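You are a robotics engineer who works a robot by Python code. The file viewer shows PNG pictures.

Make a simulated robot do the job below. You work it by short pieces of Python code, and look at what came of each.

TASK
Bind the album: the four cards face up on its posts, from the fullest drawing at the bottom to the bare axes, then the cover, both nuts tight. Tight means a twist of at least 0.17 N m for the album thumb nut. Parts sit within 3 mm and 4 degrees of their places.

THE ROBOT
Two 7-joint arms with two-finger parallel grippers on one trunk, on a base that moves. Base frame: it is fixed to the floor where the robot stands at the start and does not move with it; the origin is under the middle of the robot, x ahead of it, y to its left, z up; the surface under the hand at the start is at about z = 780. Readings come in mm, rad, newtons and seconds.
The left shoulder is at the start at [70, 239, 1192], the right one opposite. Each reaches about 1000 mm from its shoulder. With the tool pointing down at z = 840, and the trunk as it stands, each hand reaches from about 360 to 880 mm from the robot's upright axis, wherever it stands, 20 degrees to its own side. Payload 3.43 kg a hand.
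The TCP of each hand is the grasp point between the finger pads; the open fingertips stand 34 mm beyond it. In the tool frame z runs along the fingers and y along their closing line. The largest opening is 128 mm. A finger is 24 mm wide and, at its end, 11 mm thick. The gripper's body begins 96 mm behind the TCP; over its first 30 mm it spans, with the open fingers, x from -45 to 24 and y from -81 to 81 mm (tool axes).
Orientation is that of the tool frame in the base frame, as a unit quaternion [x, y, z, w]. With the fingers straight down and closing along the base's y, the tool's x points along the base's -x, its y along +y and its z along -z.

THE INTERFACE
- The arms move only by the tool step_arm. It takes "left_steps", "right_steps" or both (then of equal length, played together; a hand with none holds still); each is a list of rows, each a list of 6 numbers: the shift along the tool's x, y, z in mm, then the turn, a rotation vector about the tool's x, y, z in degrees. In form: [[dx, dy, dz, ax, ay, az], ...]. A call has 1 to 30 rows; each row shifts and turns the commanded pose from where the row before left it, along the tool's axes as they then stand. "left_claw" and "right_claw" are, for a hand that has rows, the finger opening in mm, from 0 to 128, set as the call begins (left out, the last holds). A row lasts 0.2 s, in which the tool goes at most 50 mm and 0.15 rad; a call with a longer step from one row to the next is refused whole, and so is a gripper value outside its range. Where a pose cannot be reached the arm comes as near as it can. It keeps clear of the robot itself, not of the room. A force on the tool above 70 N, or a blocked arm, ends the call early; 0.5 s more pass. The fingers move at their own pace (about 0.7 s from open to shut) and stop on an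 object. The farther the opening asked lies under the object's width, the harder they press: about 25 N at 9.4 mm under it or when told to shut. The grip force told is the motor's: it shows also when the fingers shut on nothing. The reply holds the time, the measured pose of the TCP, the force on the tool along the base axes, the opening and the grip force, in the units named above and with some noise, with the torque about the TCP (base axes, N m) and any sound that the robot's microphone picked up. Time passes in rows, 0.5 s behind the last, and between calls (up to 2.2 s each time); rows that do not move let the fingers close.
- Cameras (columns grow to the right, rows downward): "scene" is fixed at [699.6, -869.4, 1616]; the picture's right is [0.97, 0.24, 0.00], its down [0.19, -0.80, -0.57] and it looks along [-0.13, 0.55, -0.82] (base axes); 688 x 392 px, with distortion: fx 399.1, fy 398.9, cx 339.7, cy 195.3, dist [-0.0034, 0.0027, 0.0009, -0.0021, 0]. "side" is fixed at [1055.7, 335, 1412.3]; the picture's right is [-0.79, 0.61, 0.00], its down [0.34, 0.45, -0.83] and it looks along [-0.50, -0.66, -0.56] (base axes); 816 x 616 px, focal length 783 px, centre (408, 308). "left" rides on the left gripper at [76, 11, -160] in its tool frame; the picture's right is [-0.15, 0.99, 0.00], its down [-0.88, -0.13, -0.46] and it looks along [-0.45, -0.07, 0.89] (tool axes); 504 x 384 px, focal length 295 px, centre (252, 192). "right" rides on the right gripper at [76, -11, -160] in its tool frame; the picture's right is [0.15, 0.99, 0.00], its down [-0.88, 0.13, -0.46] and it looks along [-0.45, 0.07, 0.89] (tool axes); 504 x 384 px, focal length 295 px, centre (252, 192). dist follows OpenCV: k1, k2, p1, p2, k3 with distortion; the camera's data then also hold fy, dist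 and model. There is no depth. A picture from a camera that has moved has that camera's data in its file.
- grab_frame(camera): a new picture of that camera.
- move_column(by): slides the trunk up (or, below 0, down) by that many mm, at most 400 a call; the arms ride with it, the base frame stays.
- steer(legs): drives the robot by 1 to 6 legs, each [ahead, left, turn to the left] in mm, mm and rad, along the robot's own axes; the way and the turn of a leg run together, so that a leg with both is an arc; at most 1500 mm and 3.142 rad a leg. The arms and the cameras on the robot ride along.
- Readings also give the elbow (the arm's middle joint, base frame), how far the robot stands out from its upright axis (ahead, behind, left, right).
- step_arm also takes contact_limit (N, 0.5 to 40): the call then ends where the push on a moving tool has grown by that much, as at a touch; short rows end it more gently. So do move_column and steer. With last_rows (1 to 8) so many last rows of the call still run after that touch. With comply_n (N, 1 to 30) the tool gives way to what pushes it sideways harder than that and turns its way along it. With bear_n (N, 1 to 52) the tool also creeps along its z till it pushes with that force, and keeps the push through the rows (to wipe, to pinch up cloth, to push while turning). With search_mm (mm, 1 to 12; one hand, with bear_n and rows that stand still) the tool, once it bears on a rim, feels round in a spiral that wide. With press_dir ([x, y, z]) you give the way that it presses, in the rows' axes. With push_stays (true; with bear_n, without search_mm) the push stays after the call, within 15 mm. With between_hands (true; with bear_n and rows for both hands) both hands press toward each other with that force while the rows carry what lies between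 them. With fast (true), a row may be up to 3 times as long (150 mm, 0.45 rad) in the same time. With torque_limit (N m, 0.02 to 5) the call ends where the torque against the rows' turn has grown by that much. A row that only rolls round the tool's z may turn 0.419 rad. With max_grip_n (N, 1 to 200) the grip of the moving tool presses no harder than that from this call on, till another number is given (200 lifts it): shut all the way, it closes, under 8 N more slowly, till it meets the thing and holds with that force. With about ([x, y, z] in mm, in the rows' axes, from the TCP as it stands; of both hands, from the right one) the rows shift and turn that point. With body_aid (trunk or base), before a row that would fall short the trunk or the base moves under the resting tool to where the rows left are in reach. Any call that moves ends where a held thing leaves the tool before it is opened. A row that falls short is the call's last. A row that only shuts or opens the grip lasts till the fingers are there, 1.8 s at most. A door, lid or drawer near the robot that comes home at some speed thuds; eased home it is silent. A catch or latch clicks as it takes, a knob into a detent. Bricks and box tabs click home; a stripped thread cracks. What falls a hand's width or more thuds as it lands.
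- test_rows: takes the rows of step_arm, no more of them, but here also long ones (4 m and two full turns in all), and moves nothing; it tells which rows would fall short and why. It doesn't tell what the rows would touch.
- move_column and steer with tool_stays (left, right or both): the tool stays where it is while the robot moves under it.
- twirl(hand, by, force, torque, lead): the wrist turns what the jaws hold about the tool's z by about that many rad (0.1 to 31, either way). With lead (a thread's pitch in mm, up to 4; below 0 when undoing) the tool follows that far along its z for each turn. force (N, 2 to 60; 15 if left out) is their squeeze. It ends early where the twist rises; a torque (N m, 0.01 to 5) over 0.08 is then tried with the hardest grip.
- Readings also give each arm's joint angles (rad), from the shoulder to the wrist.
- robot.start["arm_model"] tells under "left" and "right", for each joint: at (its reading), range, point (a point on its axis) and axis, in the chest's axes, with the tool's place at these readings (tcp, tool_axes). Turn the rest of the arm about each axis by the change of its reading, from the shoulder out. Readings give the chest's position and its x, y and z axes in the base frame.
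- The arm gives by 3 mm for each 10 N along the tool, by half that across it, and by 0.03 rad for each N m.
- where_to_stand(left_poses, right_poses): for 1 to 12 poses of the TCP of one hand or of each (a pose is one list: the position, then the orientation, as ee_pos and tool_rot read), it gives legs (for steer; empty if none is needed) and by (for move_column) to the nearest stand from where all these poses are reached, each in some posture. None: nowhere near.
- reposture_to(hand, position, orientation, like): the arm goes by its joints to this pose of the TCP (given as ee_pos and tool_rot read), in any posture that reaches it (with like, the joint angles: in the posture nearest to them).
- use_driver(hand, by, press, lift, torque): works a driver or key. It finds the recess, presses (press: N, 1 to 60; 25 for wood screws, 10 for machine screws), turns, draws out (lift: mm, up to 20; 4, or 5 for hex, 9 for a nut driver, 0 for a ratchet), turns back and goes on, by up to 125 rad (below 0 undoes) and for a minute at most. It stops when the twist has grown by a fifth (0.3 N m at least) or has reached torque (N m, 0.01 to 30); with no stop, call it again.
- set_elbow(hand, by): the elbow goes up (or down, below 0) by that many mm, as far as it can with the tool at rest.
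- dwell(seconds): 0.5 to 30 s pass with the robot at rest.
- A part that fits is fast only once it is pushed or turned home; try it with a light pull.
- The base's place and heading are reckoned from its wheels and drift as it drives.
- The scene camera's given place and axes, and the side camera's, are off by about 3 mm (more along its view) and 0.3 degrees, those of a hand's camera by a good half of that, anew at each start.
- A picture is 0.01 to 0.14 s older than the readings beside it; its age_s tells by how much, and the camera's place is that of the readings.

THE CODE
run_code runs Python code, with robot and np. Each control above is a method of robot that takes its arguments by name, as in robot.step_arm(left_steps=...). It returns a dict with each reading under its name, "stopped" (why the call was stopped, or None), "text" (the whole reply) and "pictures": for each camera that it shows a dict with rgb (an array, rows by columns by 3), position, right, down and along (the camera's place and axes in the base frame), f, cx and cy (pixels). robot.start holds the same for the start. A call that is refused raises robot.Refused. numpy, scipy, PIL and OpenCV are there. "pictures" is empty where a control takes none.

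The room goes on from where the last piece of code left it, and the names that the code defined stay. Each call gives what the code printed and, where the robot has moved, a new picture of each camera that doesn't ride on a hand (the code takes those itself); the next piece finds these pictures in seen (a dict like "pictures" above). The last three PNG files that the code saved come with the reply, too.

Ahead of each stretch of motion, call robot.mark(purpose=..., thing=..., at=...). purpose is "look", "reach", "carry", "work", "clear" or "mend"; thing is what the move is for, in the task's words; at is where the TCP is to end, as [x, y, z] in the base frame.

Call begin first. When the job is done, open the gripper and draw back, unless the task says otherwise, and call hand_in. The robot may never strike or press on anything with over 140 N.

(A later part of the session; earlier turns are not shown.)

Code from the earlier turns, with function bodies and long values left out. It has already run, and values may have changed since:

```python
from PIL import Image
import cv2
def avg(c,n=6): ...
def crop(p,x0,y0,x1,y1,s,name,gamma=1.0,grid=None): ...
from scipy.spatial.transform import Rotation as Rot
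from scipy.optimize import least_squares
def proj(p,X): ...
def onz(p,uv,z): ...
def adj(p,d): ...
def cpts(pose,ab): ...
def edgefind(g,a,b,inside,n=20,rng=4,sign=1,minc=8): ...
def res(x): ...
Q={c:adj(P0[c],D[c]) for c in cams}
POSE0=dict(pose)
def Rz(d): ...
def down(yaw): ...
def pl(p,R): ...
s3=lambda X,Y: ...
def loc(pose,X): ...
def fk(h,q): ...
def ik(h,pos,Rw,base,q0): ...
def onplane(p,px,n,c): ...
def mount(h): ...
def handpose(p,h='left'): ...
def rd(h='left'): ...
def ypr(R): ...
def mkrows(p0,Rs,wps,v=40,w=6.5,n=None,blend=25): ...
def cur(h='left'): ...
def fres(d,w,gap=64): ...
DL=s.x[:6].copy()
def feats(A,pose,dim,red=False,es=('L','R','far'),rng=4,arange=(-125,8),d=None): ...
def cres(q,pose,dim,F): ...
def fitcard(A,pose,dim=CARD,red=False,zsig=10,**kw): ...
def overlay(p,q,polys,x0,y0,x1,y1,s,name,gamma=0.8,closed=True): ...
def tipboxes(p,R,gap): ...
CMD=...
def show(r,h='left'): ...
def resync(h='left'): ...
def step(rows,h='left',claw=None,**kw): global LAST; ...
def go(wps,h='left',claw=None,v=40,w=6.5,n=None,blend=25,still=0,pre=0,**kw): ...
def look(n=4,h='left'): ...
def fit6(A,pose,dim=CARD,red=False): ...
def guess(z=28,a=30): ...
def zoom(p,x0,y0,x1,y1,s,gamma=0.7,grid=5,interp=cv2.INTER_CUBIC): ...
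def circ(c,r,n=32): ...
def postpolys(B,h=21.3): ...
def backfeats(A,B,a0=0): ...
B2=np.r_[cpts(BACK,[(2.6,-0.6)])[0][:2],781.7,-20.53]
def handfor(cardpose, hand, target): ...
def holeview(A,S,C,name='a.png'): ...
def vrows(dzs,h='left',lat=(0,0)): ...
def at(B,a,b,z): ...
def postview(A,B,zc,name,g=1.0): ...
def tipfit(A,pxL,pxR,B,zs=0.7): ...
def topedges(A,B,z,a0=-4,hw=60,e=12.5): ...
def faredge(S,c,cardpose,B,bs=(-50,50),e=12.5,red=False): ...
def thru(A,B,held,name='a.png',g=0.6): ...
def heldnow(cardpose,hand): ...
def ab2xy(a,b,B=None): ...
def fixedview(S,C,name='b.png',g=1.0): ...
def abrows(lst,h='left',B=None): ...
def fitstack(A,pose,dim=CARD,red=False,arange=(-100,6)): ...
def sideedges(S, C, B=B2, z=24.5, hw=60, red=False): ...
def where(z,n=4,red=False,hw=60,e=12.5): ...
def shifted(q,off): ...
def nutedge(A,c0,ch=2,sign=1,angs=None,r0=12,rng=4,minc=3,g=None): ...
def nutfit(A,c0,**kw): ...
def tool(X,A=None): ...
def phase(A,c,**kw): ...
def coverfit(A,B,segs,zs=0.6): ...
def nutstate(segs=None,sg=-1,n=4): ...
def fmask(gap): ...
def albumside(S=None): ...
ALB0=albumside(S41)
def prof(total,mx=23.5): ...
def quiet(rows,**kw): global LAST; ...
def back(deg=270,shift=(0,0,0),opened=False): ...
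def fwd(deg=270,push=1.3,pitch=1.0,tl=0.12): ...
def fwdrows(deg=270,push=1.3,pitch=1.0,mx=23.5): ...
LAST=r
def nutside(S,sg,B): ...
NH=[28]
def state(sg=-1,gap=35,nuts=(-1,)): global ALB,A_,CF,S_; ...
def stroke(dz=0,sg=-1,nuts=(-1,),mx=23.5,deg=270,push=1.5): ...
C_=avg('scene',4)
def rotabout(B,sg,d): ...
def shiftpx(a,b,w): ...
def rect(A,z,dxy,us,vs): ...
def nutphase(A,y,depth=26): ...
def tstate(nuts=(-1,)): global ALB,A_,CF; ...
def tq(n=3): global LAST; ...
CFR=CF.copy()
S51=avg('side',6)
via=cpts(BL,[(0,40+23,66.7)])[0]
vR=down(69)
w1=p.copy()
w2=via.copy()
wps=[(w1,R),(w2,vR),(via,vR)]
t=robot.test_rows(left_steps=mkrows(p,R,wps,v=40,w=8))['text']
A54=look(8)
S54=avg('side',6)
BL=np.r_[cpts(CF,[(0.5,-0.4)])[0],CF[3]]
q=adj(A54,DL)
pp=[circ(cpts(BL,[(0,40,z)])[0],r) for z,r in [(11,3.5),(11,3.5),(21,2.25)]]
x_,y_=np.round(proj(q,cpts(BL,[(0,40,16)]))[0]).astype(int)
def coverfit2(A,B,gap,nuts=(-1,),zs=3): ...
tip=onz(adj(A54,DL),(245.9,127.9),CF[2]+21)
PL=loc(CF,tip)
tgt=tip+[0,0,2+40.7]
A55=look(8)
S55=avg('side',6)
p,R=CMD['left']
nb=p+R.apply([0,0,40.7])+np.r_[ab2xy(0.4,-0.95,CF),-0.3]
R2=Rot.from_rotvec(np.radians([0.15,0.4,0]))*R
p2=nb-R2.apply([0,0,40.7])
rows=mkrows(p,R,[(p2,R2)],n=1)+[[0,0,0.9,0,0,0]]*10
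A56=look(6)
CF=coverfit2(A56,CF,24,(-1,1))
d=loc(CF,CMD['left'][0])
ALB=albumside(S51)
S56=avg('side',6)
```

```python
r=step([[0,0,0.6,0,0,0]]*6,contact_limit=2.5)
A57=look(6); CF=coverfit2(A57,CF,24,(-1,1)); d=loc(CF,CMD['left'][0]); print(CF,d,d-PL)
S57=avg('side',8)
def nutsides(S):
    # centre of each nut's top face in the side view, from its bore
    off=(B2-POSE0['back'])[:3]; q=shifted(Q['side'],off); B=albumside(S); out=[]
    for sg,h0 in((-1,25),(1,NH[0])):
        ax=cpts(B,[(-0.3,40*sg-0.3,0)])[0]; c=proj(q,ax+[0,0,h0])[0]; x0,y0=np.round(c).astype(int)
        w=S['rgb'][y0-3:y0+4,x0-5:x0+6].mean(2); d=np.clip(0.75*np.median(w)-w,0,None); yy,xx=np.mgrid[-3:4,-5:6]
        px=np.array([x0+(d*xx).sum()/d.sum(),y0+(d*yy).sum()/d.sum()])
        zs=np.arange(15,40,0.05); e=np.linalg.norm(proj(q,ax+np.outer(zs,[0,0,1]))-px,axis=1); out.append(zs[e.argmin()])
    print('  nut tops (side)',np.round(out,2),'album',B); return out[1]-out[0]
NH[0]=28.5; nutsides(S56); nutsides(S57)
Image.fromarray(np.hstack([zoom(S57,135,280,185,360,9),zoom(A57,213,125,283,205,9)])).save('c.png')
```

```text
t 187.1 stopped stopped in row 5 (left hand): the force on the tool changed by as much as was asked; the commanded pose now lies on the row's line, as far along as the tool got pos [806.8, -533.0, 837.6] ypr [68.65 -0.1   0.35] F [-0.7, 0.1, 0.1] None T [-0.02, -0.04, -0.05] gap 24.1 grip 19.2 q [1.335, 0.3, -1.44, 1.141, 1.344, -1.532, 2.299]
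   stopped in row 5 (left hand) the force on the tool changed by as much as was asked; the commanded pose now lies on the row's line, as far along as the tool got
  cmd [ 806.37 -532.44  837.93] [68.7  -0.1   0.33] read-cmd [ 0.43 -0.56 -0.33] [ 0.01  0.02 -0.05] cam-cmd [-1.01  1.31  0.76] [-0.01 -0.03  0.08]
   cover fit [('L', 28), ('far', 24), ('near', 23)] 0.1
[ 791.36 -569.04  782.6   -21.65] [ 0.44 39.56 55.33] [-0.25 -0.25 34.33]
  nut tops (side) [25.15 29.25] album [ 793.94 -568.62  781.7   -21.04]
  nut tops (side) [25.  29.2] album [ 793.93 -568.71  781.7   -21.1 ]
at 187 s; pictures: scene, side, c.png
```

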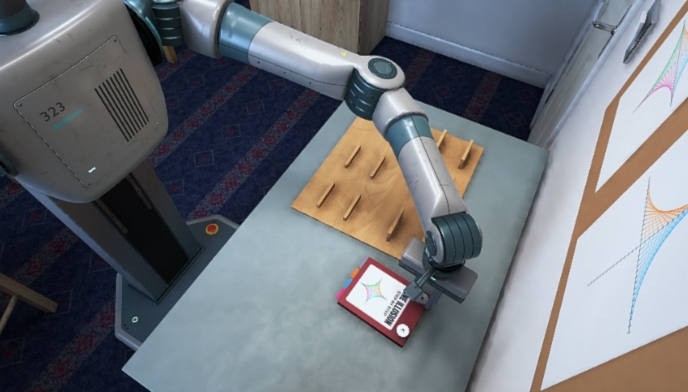

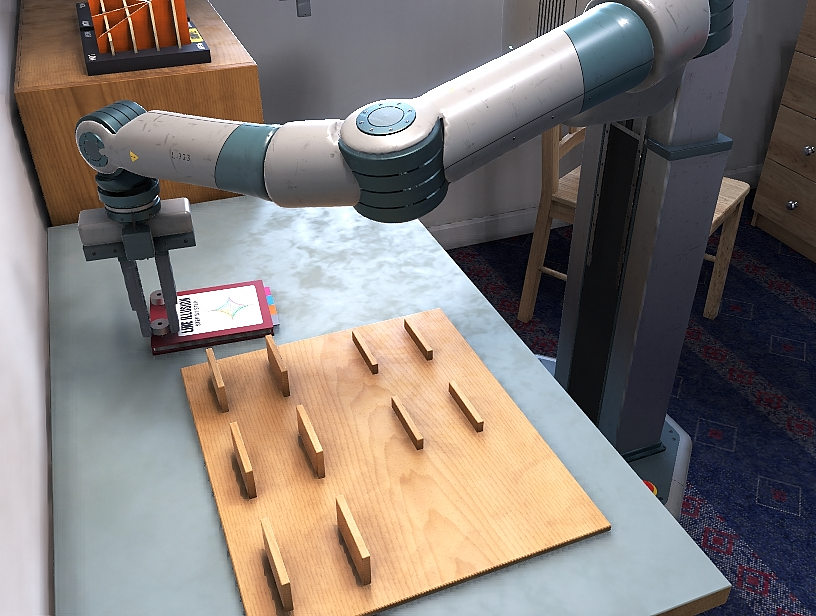

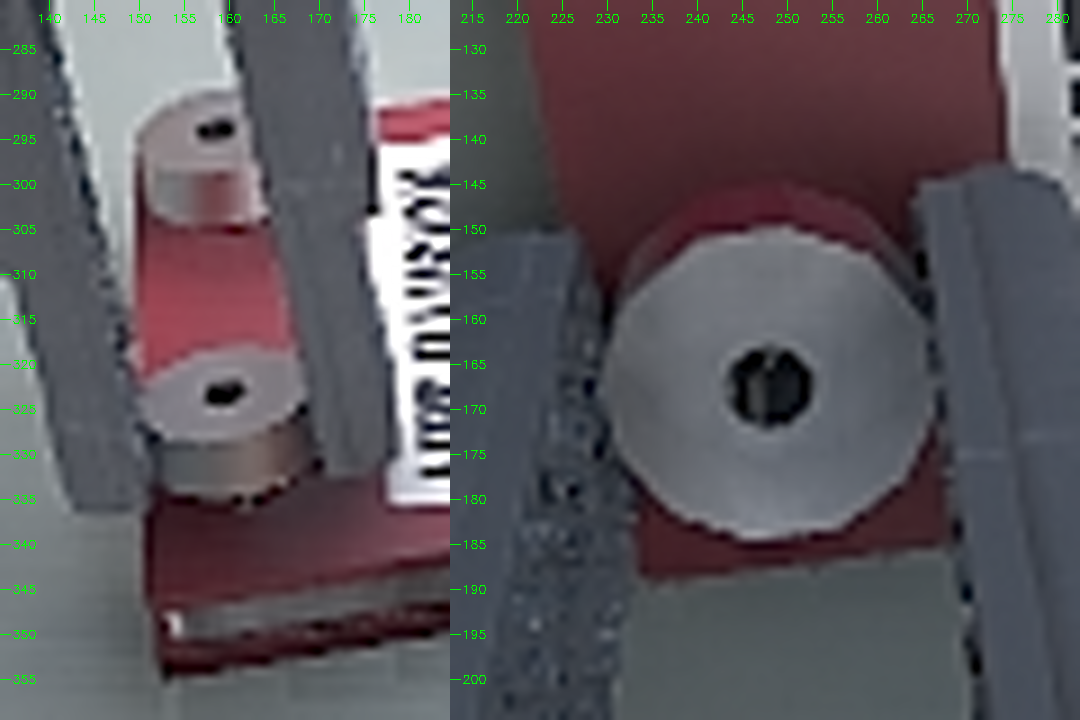

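```python
robot.mark(purpose='work',thing='second album thumb nut',at=[806.5,-532.6,833.7])
r=quiet(fwdrows(270,push=1.5),torque_limit=0.1)
if not r['stopped']:
    back(270)
    print(state(1,nuts=(-1,1)))
    NH[0]=28.4
    nutsides(avg('side',8))
    crop(A_,150,60,360,260,4,'a.png',0.8,False)
```

```text
t 190.3 None [804.9, -531.9, 835.3] [159.13  -0.23   0.04] F [-0.6, 0.0, 1.4] T [0.09, 0.08, -0.01] gap 24.1 19.5 j7 -2.389 elbow z 1129.4 {}
t 194.1 None [804.9, -531.1, 837.1] [68.97 -0.07  0.51] F [0.5, -0.3, 0.3] T [0.01, 0.0, 0.01] gap 35.2 0.0 j7 2.3 elbow z 1096.8 {}
   cover fit [('L', 25), ('far', 22), ('near', 23)] 0.14
  >> nut in tool [-0.27 -0.38 26.7 ] phase 1.2 TCP over album [ 0.17 39.33 54.6 ] album [ 794.25 -568.28  781.7   -21.57] nut top 28.72
(array([-0.27, -0.38, 26.7 ]), np.float64(28.717097005543064), np.float64(54.597138679932414))
  nut tops (side) [25.3 29. ] album [ 794.25 -568.27  781.7   -21.56]
at 194 s; pictures: scene, side, a.png
```

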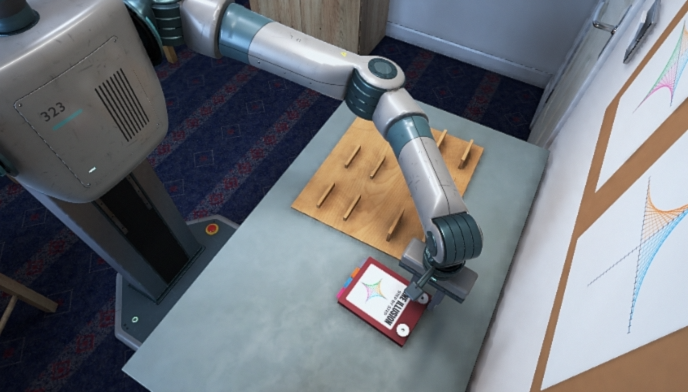

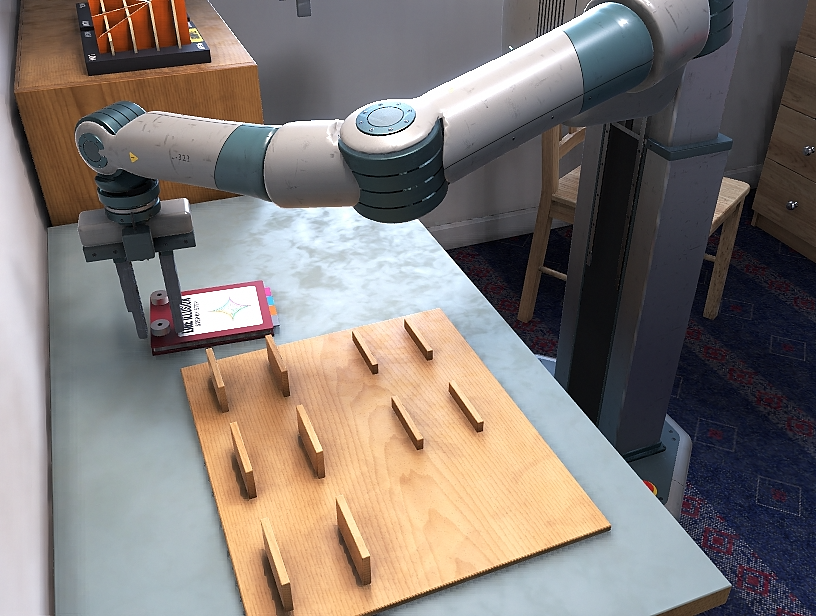

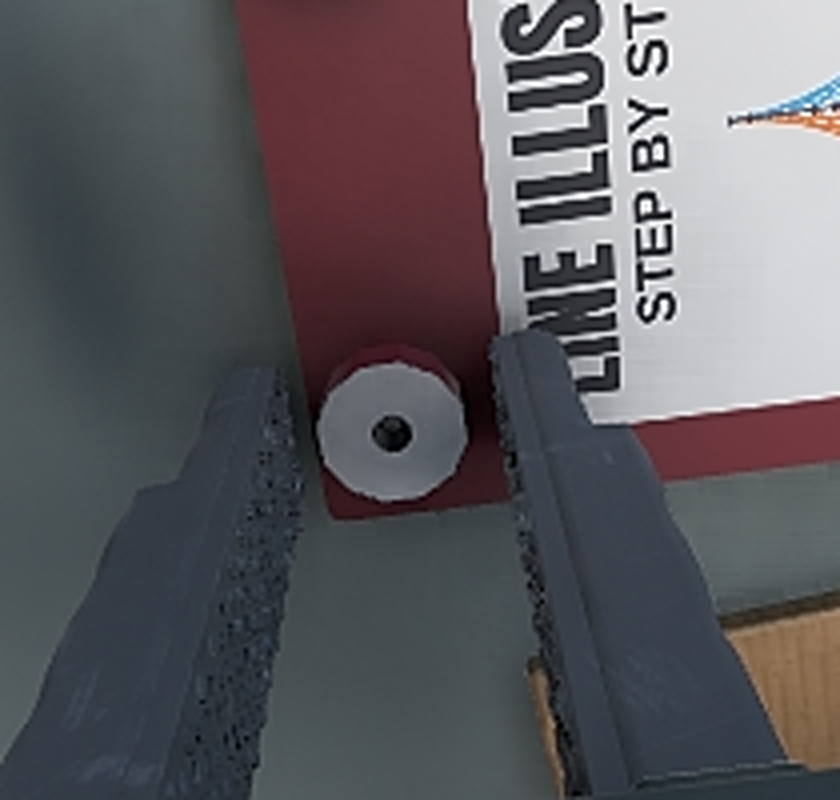

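```python
for h in (27.9,27.2):
    o=stroke(0,sg=1,nuts=(-1,1))
    if o is None: break
    NH[0]=h; nutsides(avg('side',8))
crop(A_,150,60,360,260,4,'a.png',0.8,False)
```

```text
t 195.2 None [804.8, -531.5, 837.1] [68.81  0.09  0.48] F [-0.1, -0.2, 0.5] T [0.05, 0.01, -0.02] gap 24.2 14.3 j7 2.3 elbow z 1096.8 {}
t 198.5 None [806.1, -532.0, 836.8] [158.91  -0.13  -0.09] F [1.5, 0.3, 2.5] T [0.14, -0.06, -0.01] gap 24.2 13.8 j7 -2.395 elbow z 1126.0 {}
t 202.1 None [805.4, -532.1, 835.7] [68.97 -0.01  0.41] F [0.0, 0.3, 0.6] T [0.0, -0.03, -0.03] gap 35.3 0.0 j7 2.304 elbow z 1091.9 {}
   cover fit [('L', 24), ('far', 24), ('near', 24)] 0.12
  >> nut in tool [-0.74 -1.09 26.69] phase 2.6 TCP over album [-0.57 39.06 53.53] album [ 794.29 -568.24  781.7   -21.72] nut top 28.01
  nut tops (side) [25.3  27.95] album [ 794.28 -568.26  781.7   -21.73]
t 203.3 None [805.1, -531.8, 835.1] [69.07  0.25  0.45] F [-0.3, 0.4, 0.6] T [0.06, 0.0, -0.03] gap 24.4 14.2 j7 2.306 elbow z 1096.8 {}
t 206.4 None [805.6, -531.3, 833.6] [158.91  -0.25  -0.07] F [-0.8, 0.3, 0.8] T [-0.06, 0.04, 0.05] gap 24.4 14.2 j7 -2.393 elbow z 1128.8 {}
t 210.0 None [805.6, -531.6, 834.2] [69.22  0.31  0.35] F [0.6, -0.2, -0.4] T [0.03, 0.0, 0.0] gap 35.0 0.0 j7 2.304 elbow z 1096.4 {}
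   cover fit [('L', 25), ('far', 22), ('near', 22)] 0.15
  >> nut in tool [-1.92 -0.37 26.69] phase 2.4 TCP over album [ 0.13 38.2  52.34] album [ 794.25 -568.1   781.7   -22.23] nut top 27.34
  nut tops (side) [25.15 27.  ] album [ 794.23 -568.19  781.7   -22.28]
at 210 s; pictures: scene, side, a.png
```

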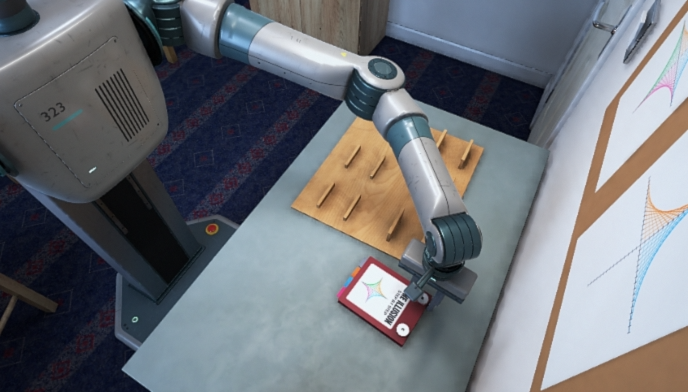

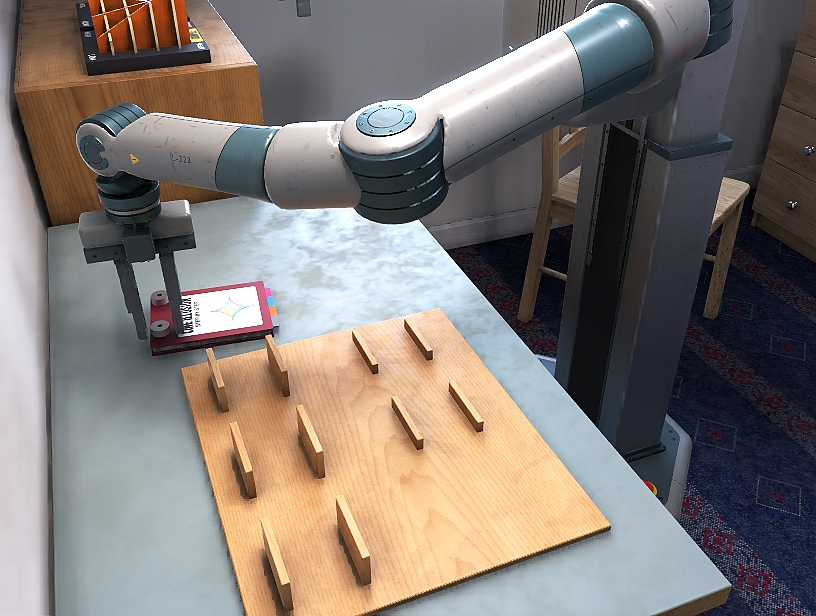

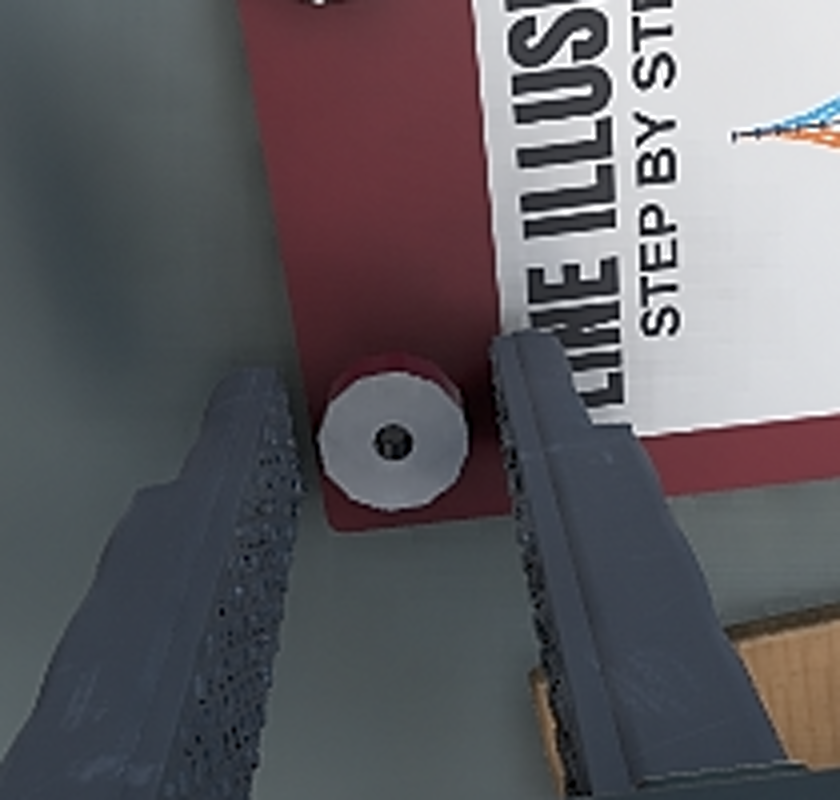

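```python
quiet([[-1.1,-0.2,-1.3,0,0,0],[0.]*6,[0.]*6],claw=0,max_grip_n=16)
r=quiet(fwdrows(270,push=1.5),torque_limit=0.1)
if not r['stopped']:
    back(270); state(1,nuts=(-1,1)); NH[0]=26.4; nutsides(avg('side',8))
crop(A_,150,60,360,260,4,'a.png',0.8,False)
```

```text
t 211.3 None [806.8, -531.4, 834.4] [69.13 -0.01  0.41] F [0.6, 0.3, 0.2] T [0.01, -0.13, -0.02] gap 24.0 13.5 j7 2.306 elbow z 1095.3 {}
t 214.5 None [805.9, -530.3, 833.6] [159.02  -0.15  -0.2 ] F [-1.0, -0.1, -0.4] T [-0.02, 0.04, 0.03] gap 24.0 14.1 j7 -2.391 elbow z 1126.1 {}
t 218.8 None [805.8, -530.1, 833.4] [68.9  -0.07  0.51] F [0.5, -0.4, -0.5] T [0.01, -0.01, 0.02] gap 35.1 0.0 j7 2.3 elbow z 1097.0 {}
   cover fit [('L', 25), ('far', 22), ('near', 23)] 0.16
  >> nut in tool [-0.67 -0.25 26.7 ] phase 3.7 TCP over album [ 0.36 39.08 52.01] album [ 793.49 -567.05  781.7   -22.75] nut top 26.49
  nut tops (side) [25.35 26.55] album [ 793.47 -567.06  781.7   -22.77]
at 219 s; pictures: scene, side, a.png
```

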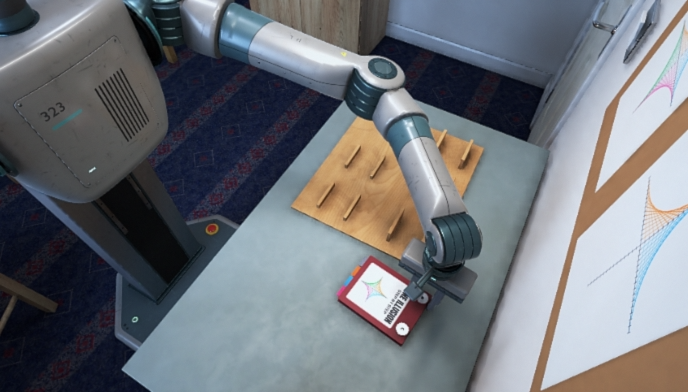

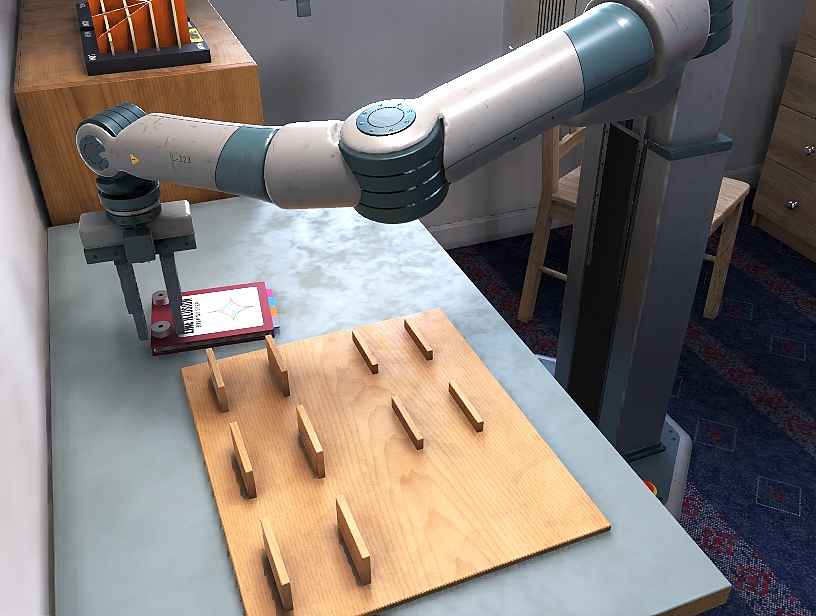

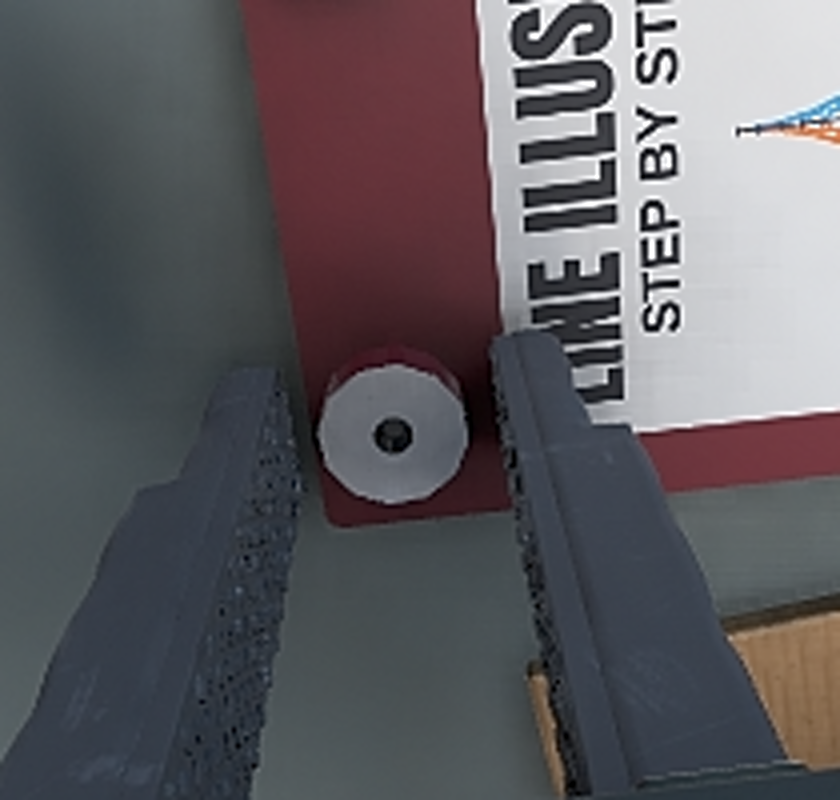

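```python
quiet([[0,0,-1.2,0,0,0],[0.]*6,[0.]*6],claw=0,max_grip_n=16)
r=quiet(fwdrows(270,push=1.5),torque_limit=0.1)
if not r['stopped']:
    back(243); state(1,nuts=(-1,1)); NH[0]=25.7; nutsides(avg('side',8))
crop(A_,150,60,360,260,4,'a.png',0.8,False)
```

```text
t 219.5 None [806.1, -531.4, 835.6] [68.9  -0.01  0.41] F [0.5, 0.3, -0.2] T [0.03, 0.02, -0.01] gap 24.3 14.5 j7 2.299 elbow z 1097.0 {}
t 222.6 None [805.5, -530.1, 834.3] [158.91  -0.63  -0.23] F [-1.4, 1.5, -0.1] T [-0.04, 0.03, 0.01] gap 24.2 13.8 j7 -2.4 elbow z 1128.6 {}
t 226.0 None [806.1, -530.1, 834.0] [42.09  0.09  0.4 ] F [-0.8, 0.1, 0.7] T [0.0, -0.02, -0.03] gap 35.2 0.1 j7 1.836 elbow z 1102.1 {}
   cover fit [('L', 30), ('R', 7), ('far', 16), ('near', 10)] 0.1
  >> nut in tool [-0.75 -1.31 26.69] phase 1.5 TCP over album [-0.95 39.05 52.12] album [ 793.   -567.63  781.7   -24.  ] nut top 25.43
  nut tops (side) [25.25 25.25] album [ 792.96 -567.65  781.7   -24.02]
at 226 s; pictures: scene, side, a.png
```

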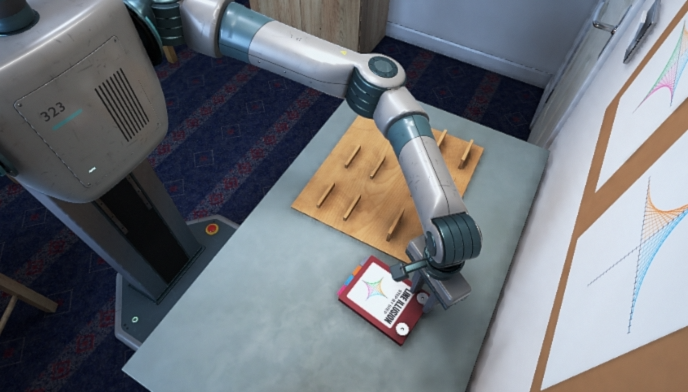

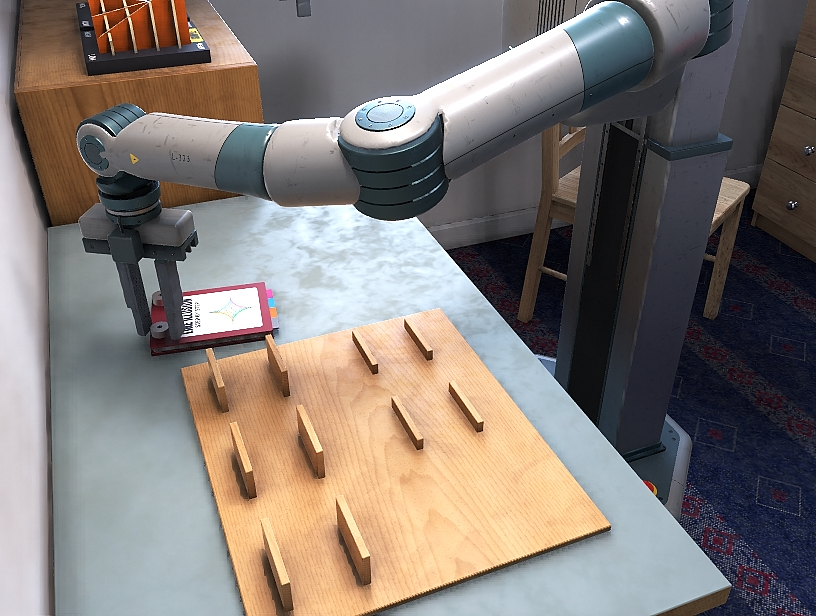

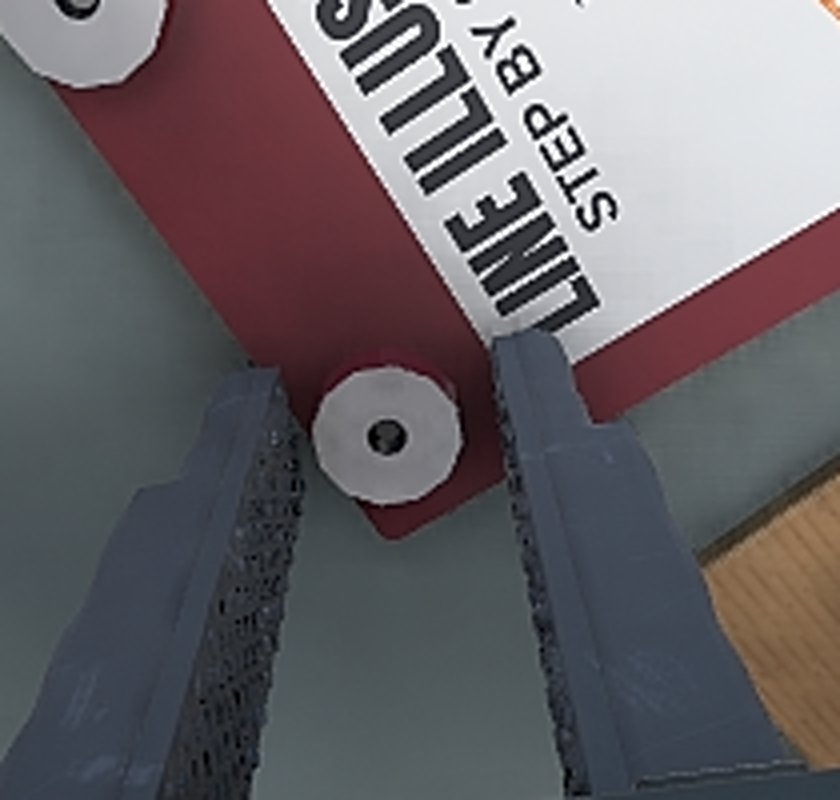

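```python
quiet([[-0.6,-0.9,0,0,0,0],[0.]*6,[0.]*6],claw=0,max_grip_n=30)
w=[1.,2.,3.,4.]+[4.5]*26
rows=[[0.,0.,a/360,0.,0.,a] for a in w]
for i,d in enumerate((3.,2.5,1.5)): rows[i][2]+=d
r=quiet(rows,torque_limit=0.13)
tstate(nuts=(-1,1))
crop(A_,150,60,360,260,4,'a.png',0.8,False)
```

```text
t 226.6 None [806.5, -530.0, 834.2] [42.2   0.09  0.4 ] F [-0.4, 1.0, 0.9] T [-0.04, 0.02, 0.04] gap 23.4 25.5 j7 1.834 elbow z 1101.6 {}
t 232.5 stopped in row 24 (left hand): the torque grew by the amount asked; the commanded pose is now the measured one [808.3, -532.0, 832.4] [-51.7    0.26   0.  ] F [-1.5, -0.7, 0.2] T [0.02, -0.04, -0.13] gap 22.7 25.1 j7 0.206 elbow z 1113.8 {}
   cover fit [('L', 27), ('R', 35), ('near', 7)] 0.1
  >> TCP [ 0.43 39.32 50.93] yaw -22.9 -22.97 nut vs hand, album (np.float64(-7.0), np.float64(-5.8))
at 233 s; pictures: scene, side, a.png
```

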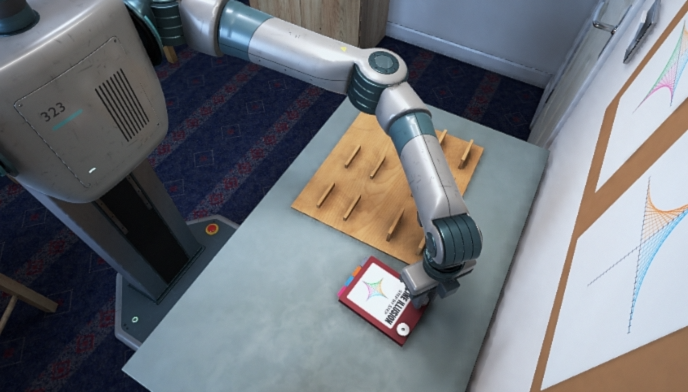

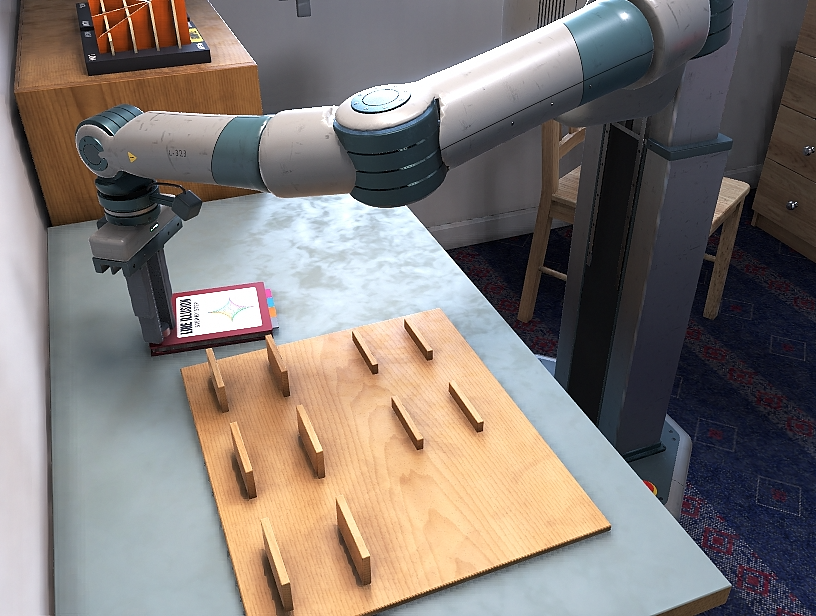

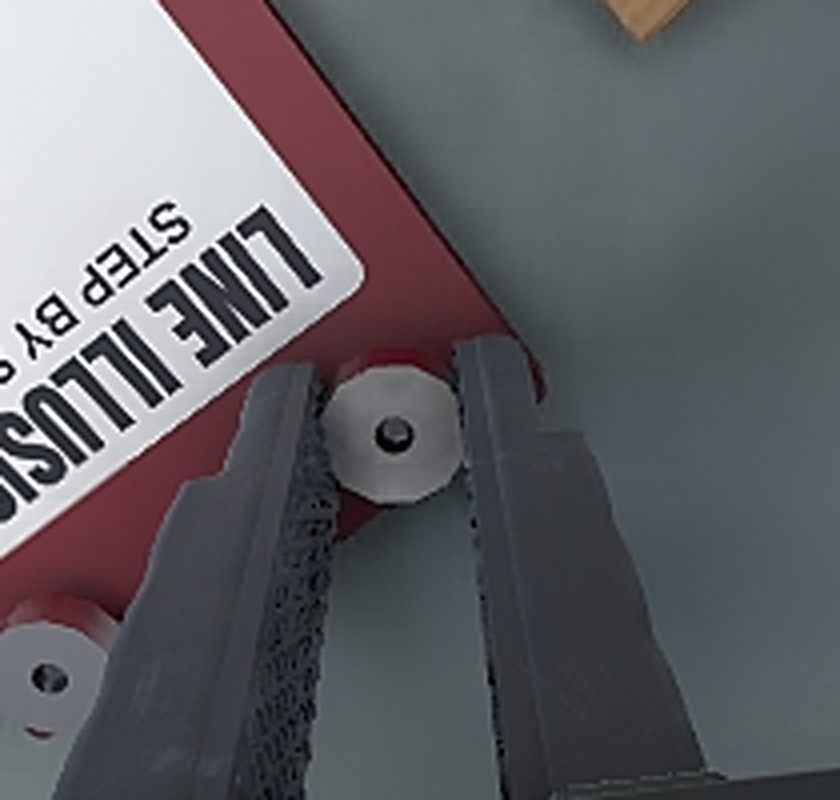

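```python
rows=[[0,0,3.5,0,0,1.],[0,0,3.5,0,0,2.]]+[[0,0,0,0,0,2.5]]*7+[[0,0,0,0,0,1.5]]+[[0.]*6]*2
r=step(rows)
print(r['left_wrist_torque'],r['left_contact_force'],[ (k,r[k]) for k in r if 'mean' in k])
tstate(nuts=(-1,1))
crop(A_,150,60,360,260,4,'a.png',0.8,False)
```

```text
t 235.0 stopped None pos [808.2, -532.4, 831.9] ypr [-72.85   0.14   0.18] F [-0.7, -0.1, 13.6] [-0.27, 0.92, 13.23] T [0.0, 0.03, 0.3] gap 22.5 grip 25.1 q [1.384, 0.3, -1.557, 1.127, 1.424, -1.456, -0.166]
  cmd [ 808.28 -531.84  825.89] [-73.66   0.21  -0.09] read-cmd [-0.08 -0.56  6.01] [ 0.   -0.28  0.81] cam-cmd [-1.08  0.    7.31] [-0.08 -0.32  0.79]
[0.0, 0.03, 0.3] [-0.7, -0.1, 13.6] [('left_mean force', [-0.27, 0.92, 13.23]), ('right_mean force', [0.19, -0.06, 0.13])]
   cover fit [('L', 43), ('R', 34), ('far', 4), ('near', 24)] 0.31
  >> TCP [ 0.66 39.56 50.16] yaw -24.07 -23.05 nut vs hand, album (np.float64(-5.9), np.float64(4.5))
at 235 s; pictures: scene, side, a.png
```

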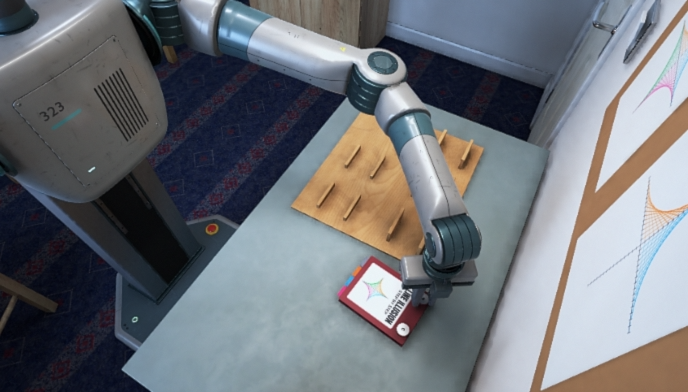

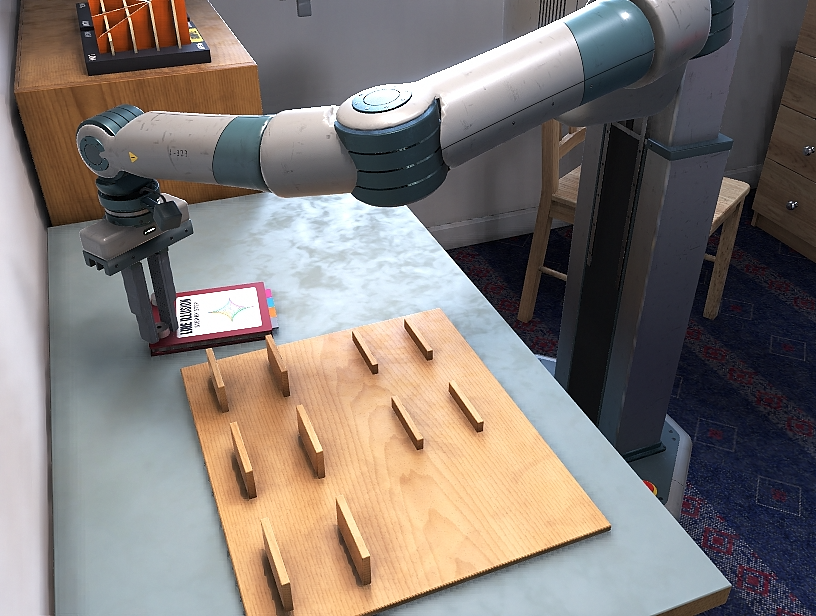

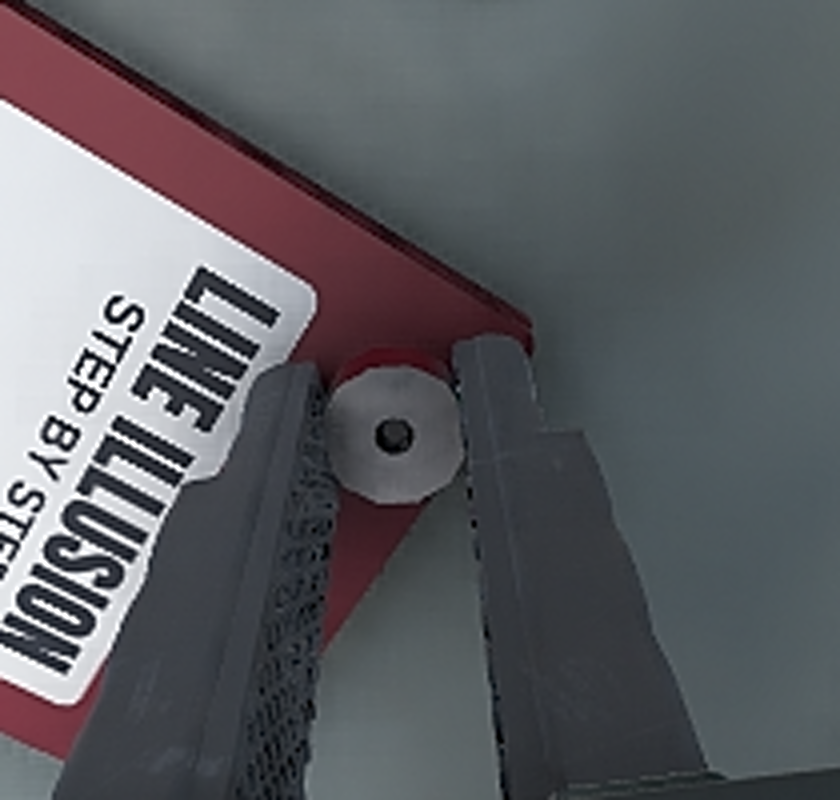

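```python
B=albumside(avg('side',8)); print(B,ALB0)
d=(cpts(ALB0,[(0,40,0)])[0]-cpts(B,[(0,40,0)])[0]); d[2]=0
dy=ALB0[3]-B[3]; print(d,dy)
R=CMD['left'][1]; dt=R.inv().apply(d)
rows=[[0,0,-3.5,0,0,-0.5],[0,0,-3.2,0,0,-0.7]]+[[float(dt[0]/2),float(dt[1]/2),0,0,0,float(-(dy+0.4)/2)]]*2
r=step(rows)
tstate(nuts=(-1,1)); print(ALB)
crop(A_,150,60,360,260,4,'a.png',0.8,False)
```

```text
[ 789.73 -564.92  781.7   -22.82] [ 792.88 -569.58  781.7   -20.65]
[ 1.75 -4.11  0.  ] 2.1656139538802
t 236.2 stopped None pos [809.4, -534.3, 833.9] ypr [-69.48   0.16   0.03] F [-0.6, 1.6, 1.9] None T [0.0, -0.07, -0.07] gap 22.5 grip 25.1 q [1.384, 0.291, -1.553, 1.117, 1.421, -1.461, -0.115]
  cmd [ 810.17 -535.91  832.58] [-69.89   0.22  -0.07] read-cmd [-0.77  1.61  1.32] [-0.02 -0.12  0.42] cam-cmd [-0.54  0.6   0.31] [ 0.05 -0.07  0.24]
   cover fit [('L', 43), ('near', 24)] 0.4
  >> TCP [ 4.16 39.22 56.87] yaw -21.18 -17.44 nut vs hand, album (np.float64(-6.4), np.float64(4.9))
[ 790.96 -562.14  781.7   -17.44]
at 236 s; pictures: scene, side, a.png
```

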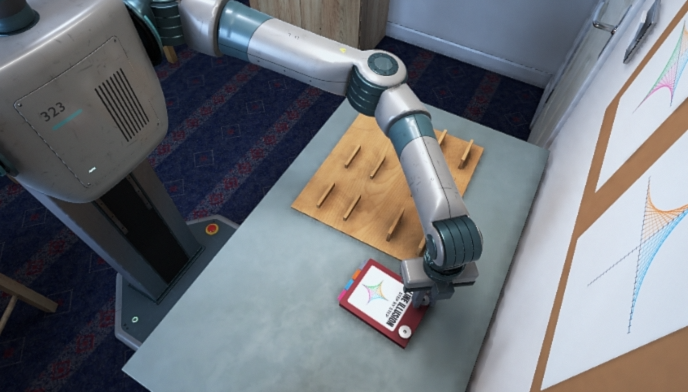

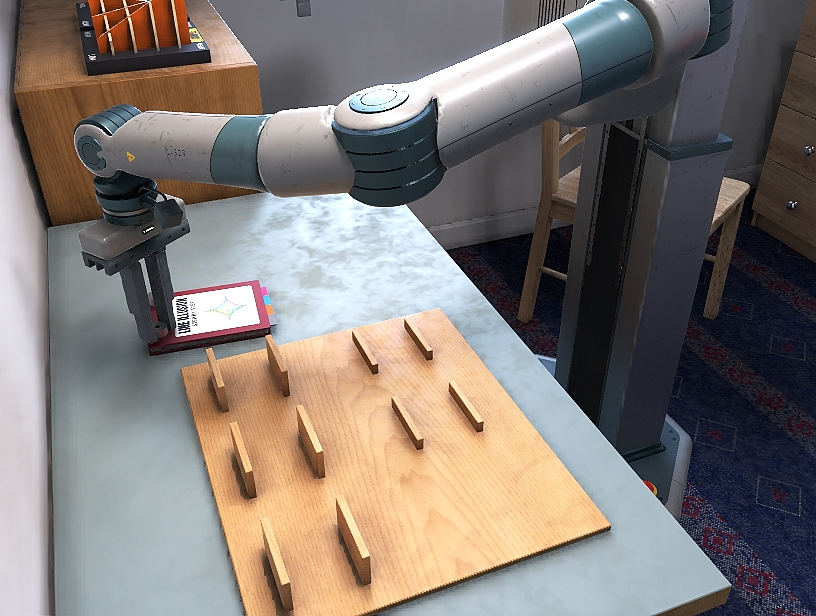

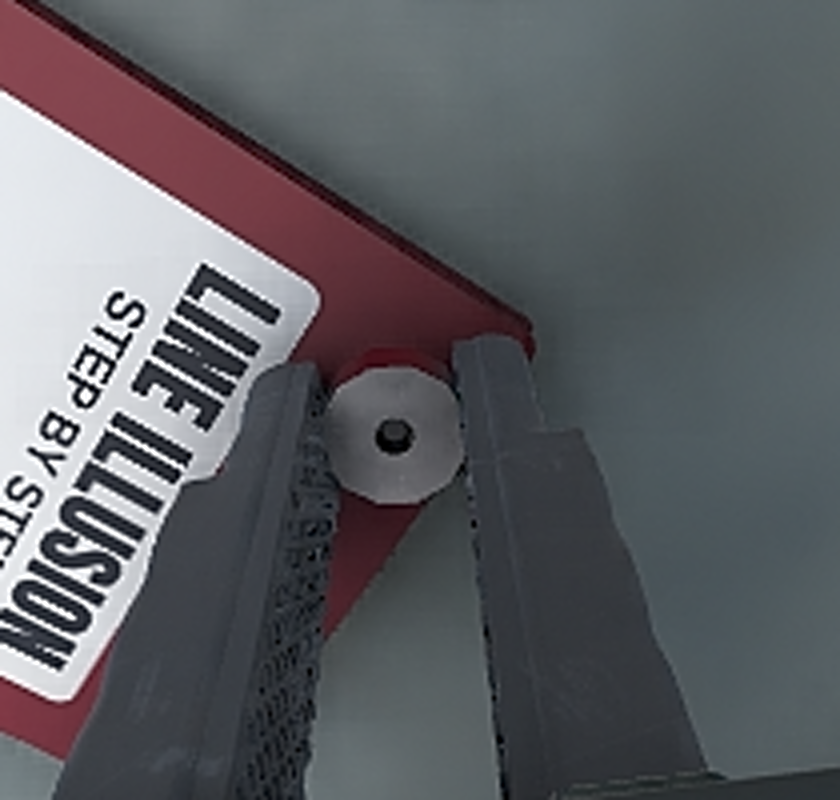

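```python
p,R=CMD['left']
end=np.array([715.,-465.,965.])
robot.mark(purpose='clear',thing='second album thumb nut',at=end.tolist())
step([[0.]*6],claw=46)
r=go([(p+[0,0,55],R),(end,R)],v=200,blend=30)
A_=look(6); S_=avg('side',8); C_=avg('scene',8)
ALB=ALB0.copy(); ALB=albumside(S_); NH[0]=25.; nutsides(S_); print(ALB,ALB0)
crop(A_,100,60,420,330,3,'a.png',0.8,False)
crop(S_,135,265,295,370,6,'s.png',0.7,False)
crop(C_,325,245,445,360,7,'c.png',0.8,False)
print(LAST['text'][-600:] if 'text' in LAST else '')
```

```text
t 237.1 stopped None pos [808.6, -535.1, 832.9] ypr [-69.48   0.22   0.12] F [0.1, 0.1, 0.9] [0.37, 0.18, 0.95] T [0.04, -0.02, 0.01] gap 46.2 grip 0.0 q [1.384, 0.288, -1.553, 1.114, 1.421, -1.463, -0.115]
  cmd [ 810.17 -535.91  832.58] [-69.89   0.22  -0.07] read-cmd [-1.57  0.81  0.32] [ 0.07 -0.18  0.42] cam-cmd [ 0.2   1.1  -0.14] [ 0.19 -0.22  0.18]
Traceback (most recent call last):
  File "code92", line 5, in <module>
    r=go([(p+[0,0,55],R),(end,R)],v=200,blend=30)
  File "code17", line 23, in go
    p,R=CMD[h]; return step([[0.]*6]*pre+mkrows(p,R,wps,v,w,n,blend)+[[0.]*6]*still,h,claw,**kw)
                       ~~~~^^^^^^^^^^^^^^^^^^^^^^^^^^^^^^^^^^^^^^^^^^^^^^^^^^^^^^^^^^^^^^^^^^^^^
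  File "code17", line 14, in step
    r=robot.step_arm(**a,**kw); LAST=r; show(r,h)
Refused: row 2 steps farther than a row can; nothing moved
at 237 s; pictures: scene, side
```

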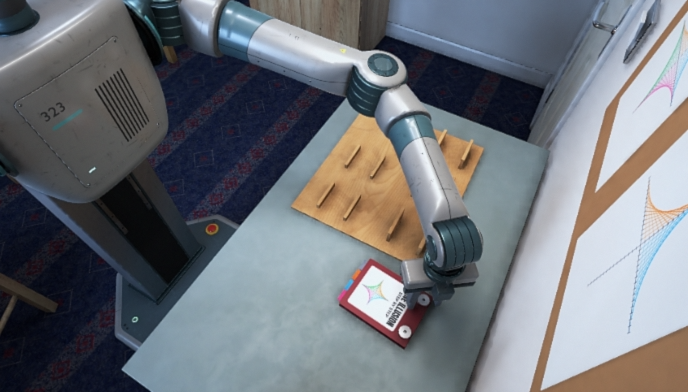

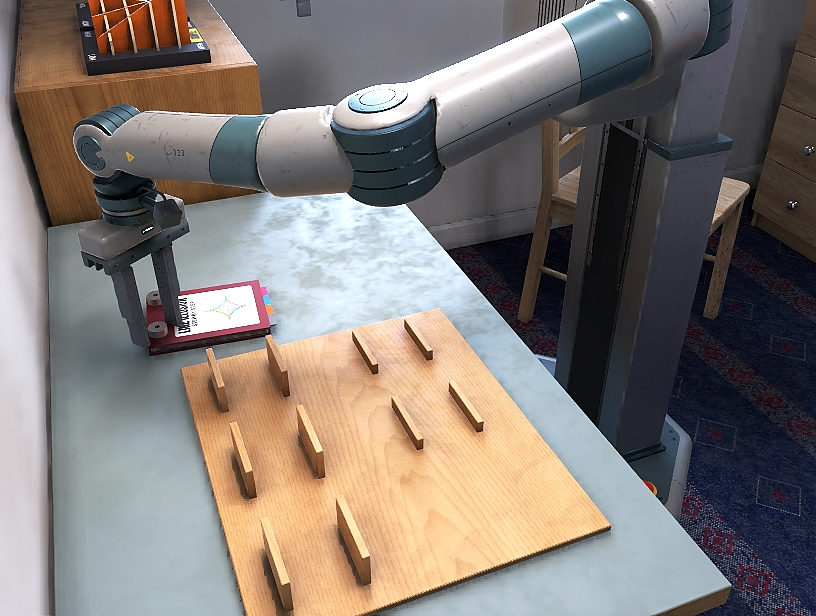

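```python
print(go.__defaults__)
CF=at(ALB0,0,0,0)+ (CF-CF)  if False else CF
A0=look(6); crop(A0,100,20,400,300,3,'a0.png',0.8,False)
p,R=CMD['left']
r=go([(p+[0,0,55],R),(end,R)],v=35,blend=30)
A_=look(6); S_=avg('side',8); C_=avg('scene',8)
ALB=ALB0.copy(); ALB=albumside(S_); NH[0]=25.; nutsides(S_); print(ALB,ALB0)
crop(A_,100,60,420,330,3,'a.png',0.8,False)
crop(S_,135,265,295,370,6,'s.png',0.7,False)
crop(C_,325,245,445,360,7,'c.png',0.8,False)
print(LAST['text'][-900:] if 'text' in LAST else '')
```

```text
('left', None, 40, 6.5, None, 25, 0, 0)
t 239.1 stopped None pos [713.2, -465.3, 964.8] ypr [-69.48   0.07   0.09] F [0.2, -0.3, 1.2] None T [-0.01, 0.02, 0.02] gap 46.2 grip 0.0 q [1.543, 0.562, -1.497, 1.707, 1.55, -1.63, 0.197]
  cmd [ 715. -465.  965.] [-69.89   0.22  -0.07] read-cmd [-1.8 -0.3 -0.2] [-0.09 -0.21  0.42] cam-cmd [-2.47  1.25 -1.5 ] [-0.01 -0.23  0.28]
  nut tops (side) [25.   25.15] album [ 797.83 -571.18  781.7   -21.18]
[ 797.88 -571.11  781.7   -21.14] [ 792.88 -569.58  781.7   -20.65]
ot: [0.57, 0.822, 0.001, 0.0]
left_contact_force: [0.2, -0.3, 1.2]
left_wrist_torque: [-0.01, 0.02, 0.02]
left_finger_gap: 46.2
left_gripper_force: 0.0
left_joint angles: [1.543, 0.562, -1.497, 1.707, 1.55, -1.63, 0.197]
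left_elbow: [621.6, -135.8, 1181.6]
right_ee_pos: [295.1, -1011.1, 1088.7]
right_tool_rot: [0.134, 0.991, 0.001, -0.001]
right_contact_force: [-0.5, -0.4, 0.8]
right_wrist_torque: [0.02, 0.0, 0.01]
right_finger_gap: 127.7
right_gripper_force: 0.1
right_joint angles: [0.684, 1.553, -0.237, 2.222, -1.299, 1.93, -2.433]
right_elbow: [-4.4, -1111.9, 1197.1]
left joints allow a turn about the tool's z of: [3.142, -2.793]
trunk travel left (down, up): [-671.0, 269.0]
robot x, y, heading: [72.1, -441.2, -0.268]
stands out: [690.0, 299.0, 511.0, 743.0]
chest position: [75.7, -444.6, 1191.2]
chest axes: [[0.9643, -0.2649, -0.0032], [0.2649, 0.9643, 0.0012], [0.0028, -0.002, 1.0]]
at 239 s; pictures: scene, side, a.png, s.png, c.png
```

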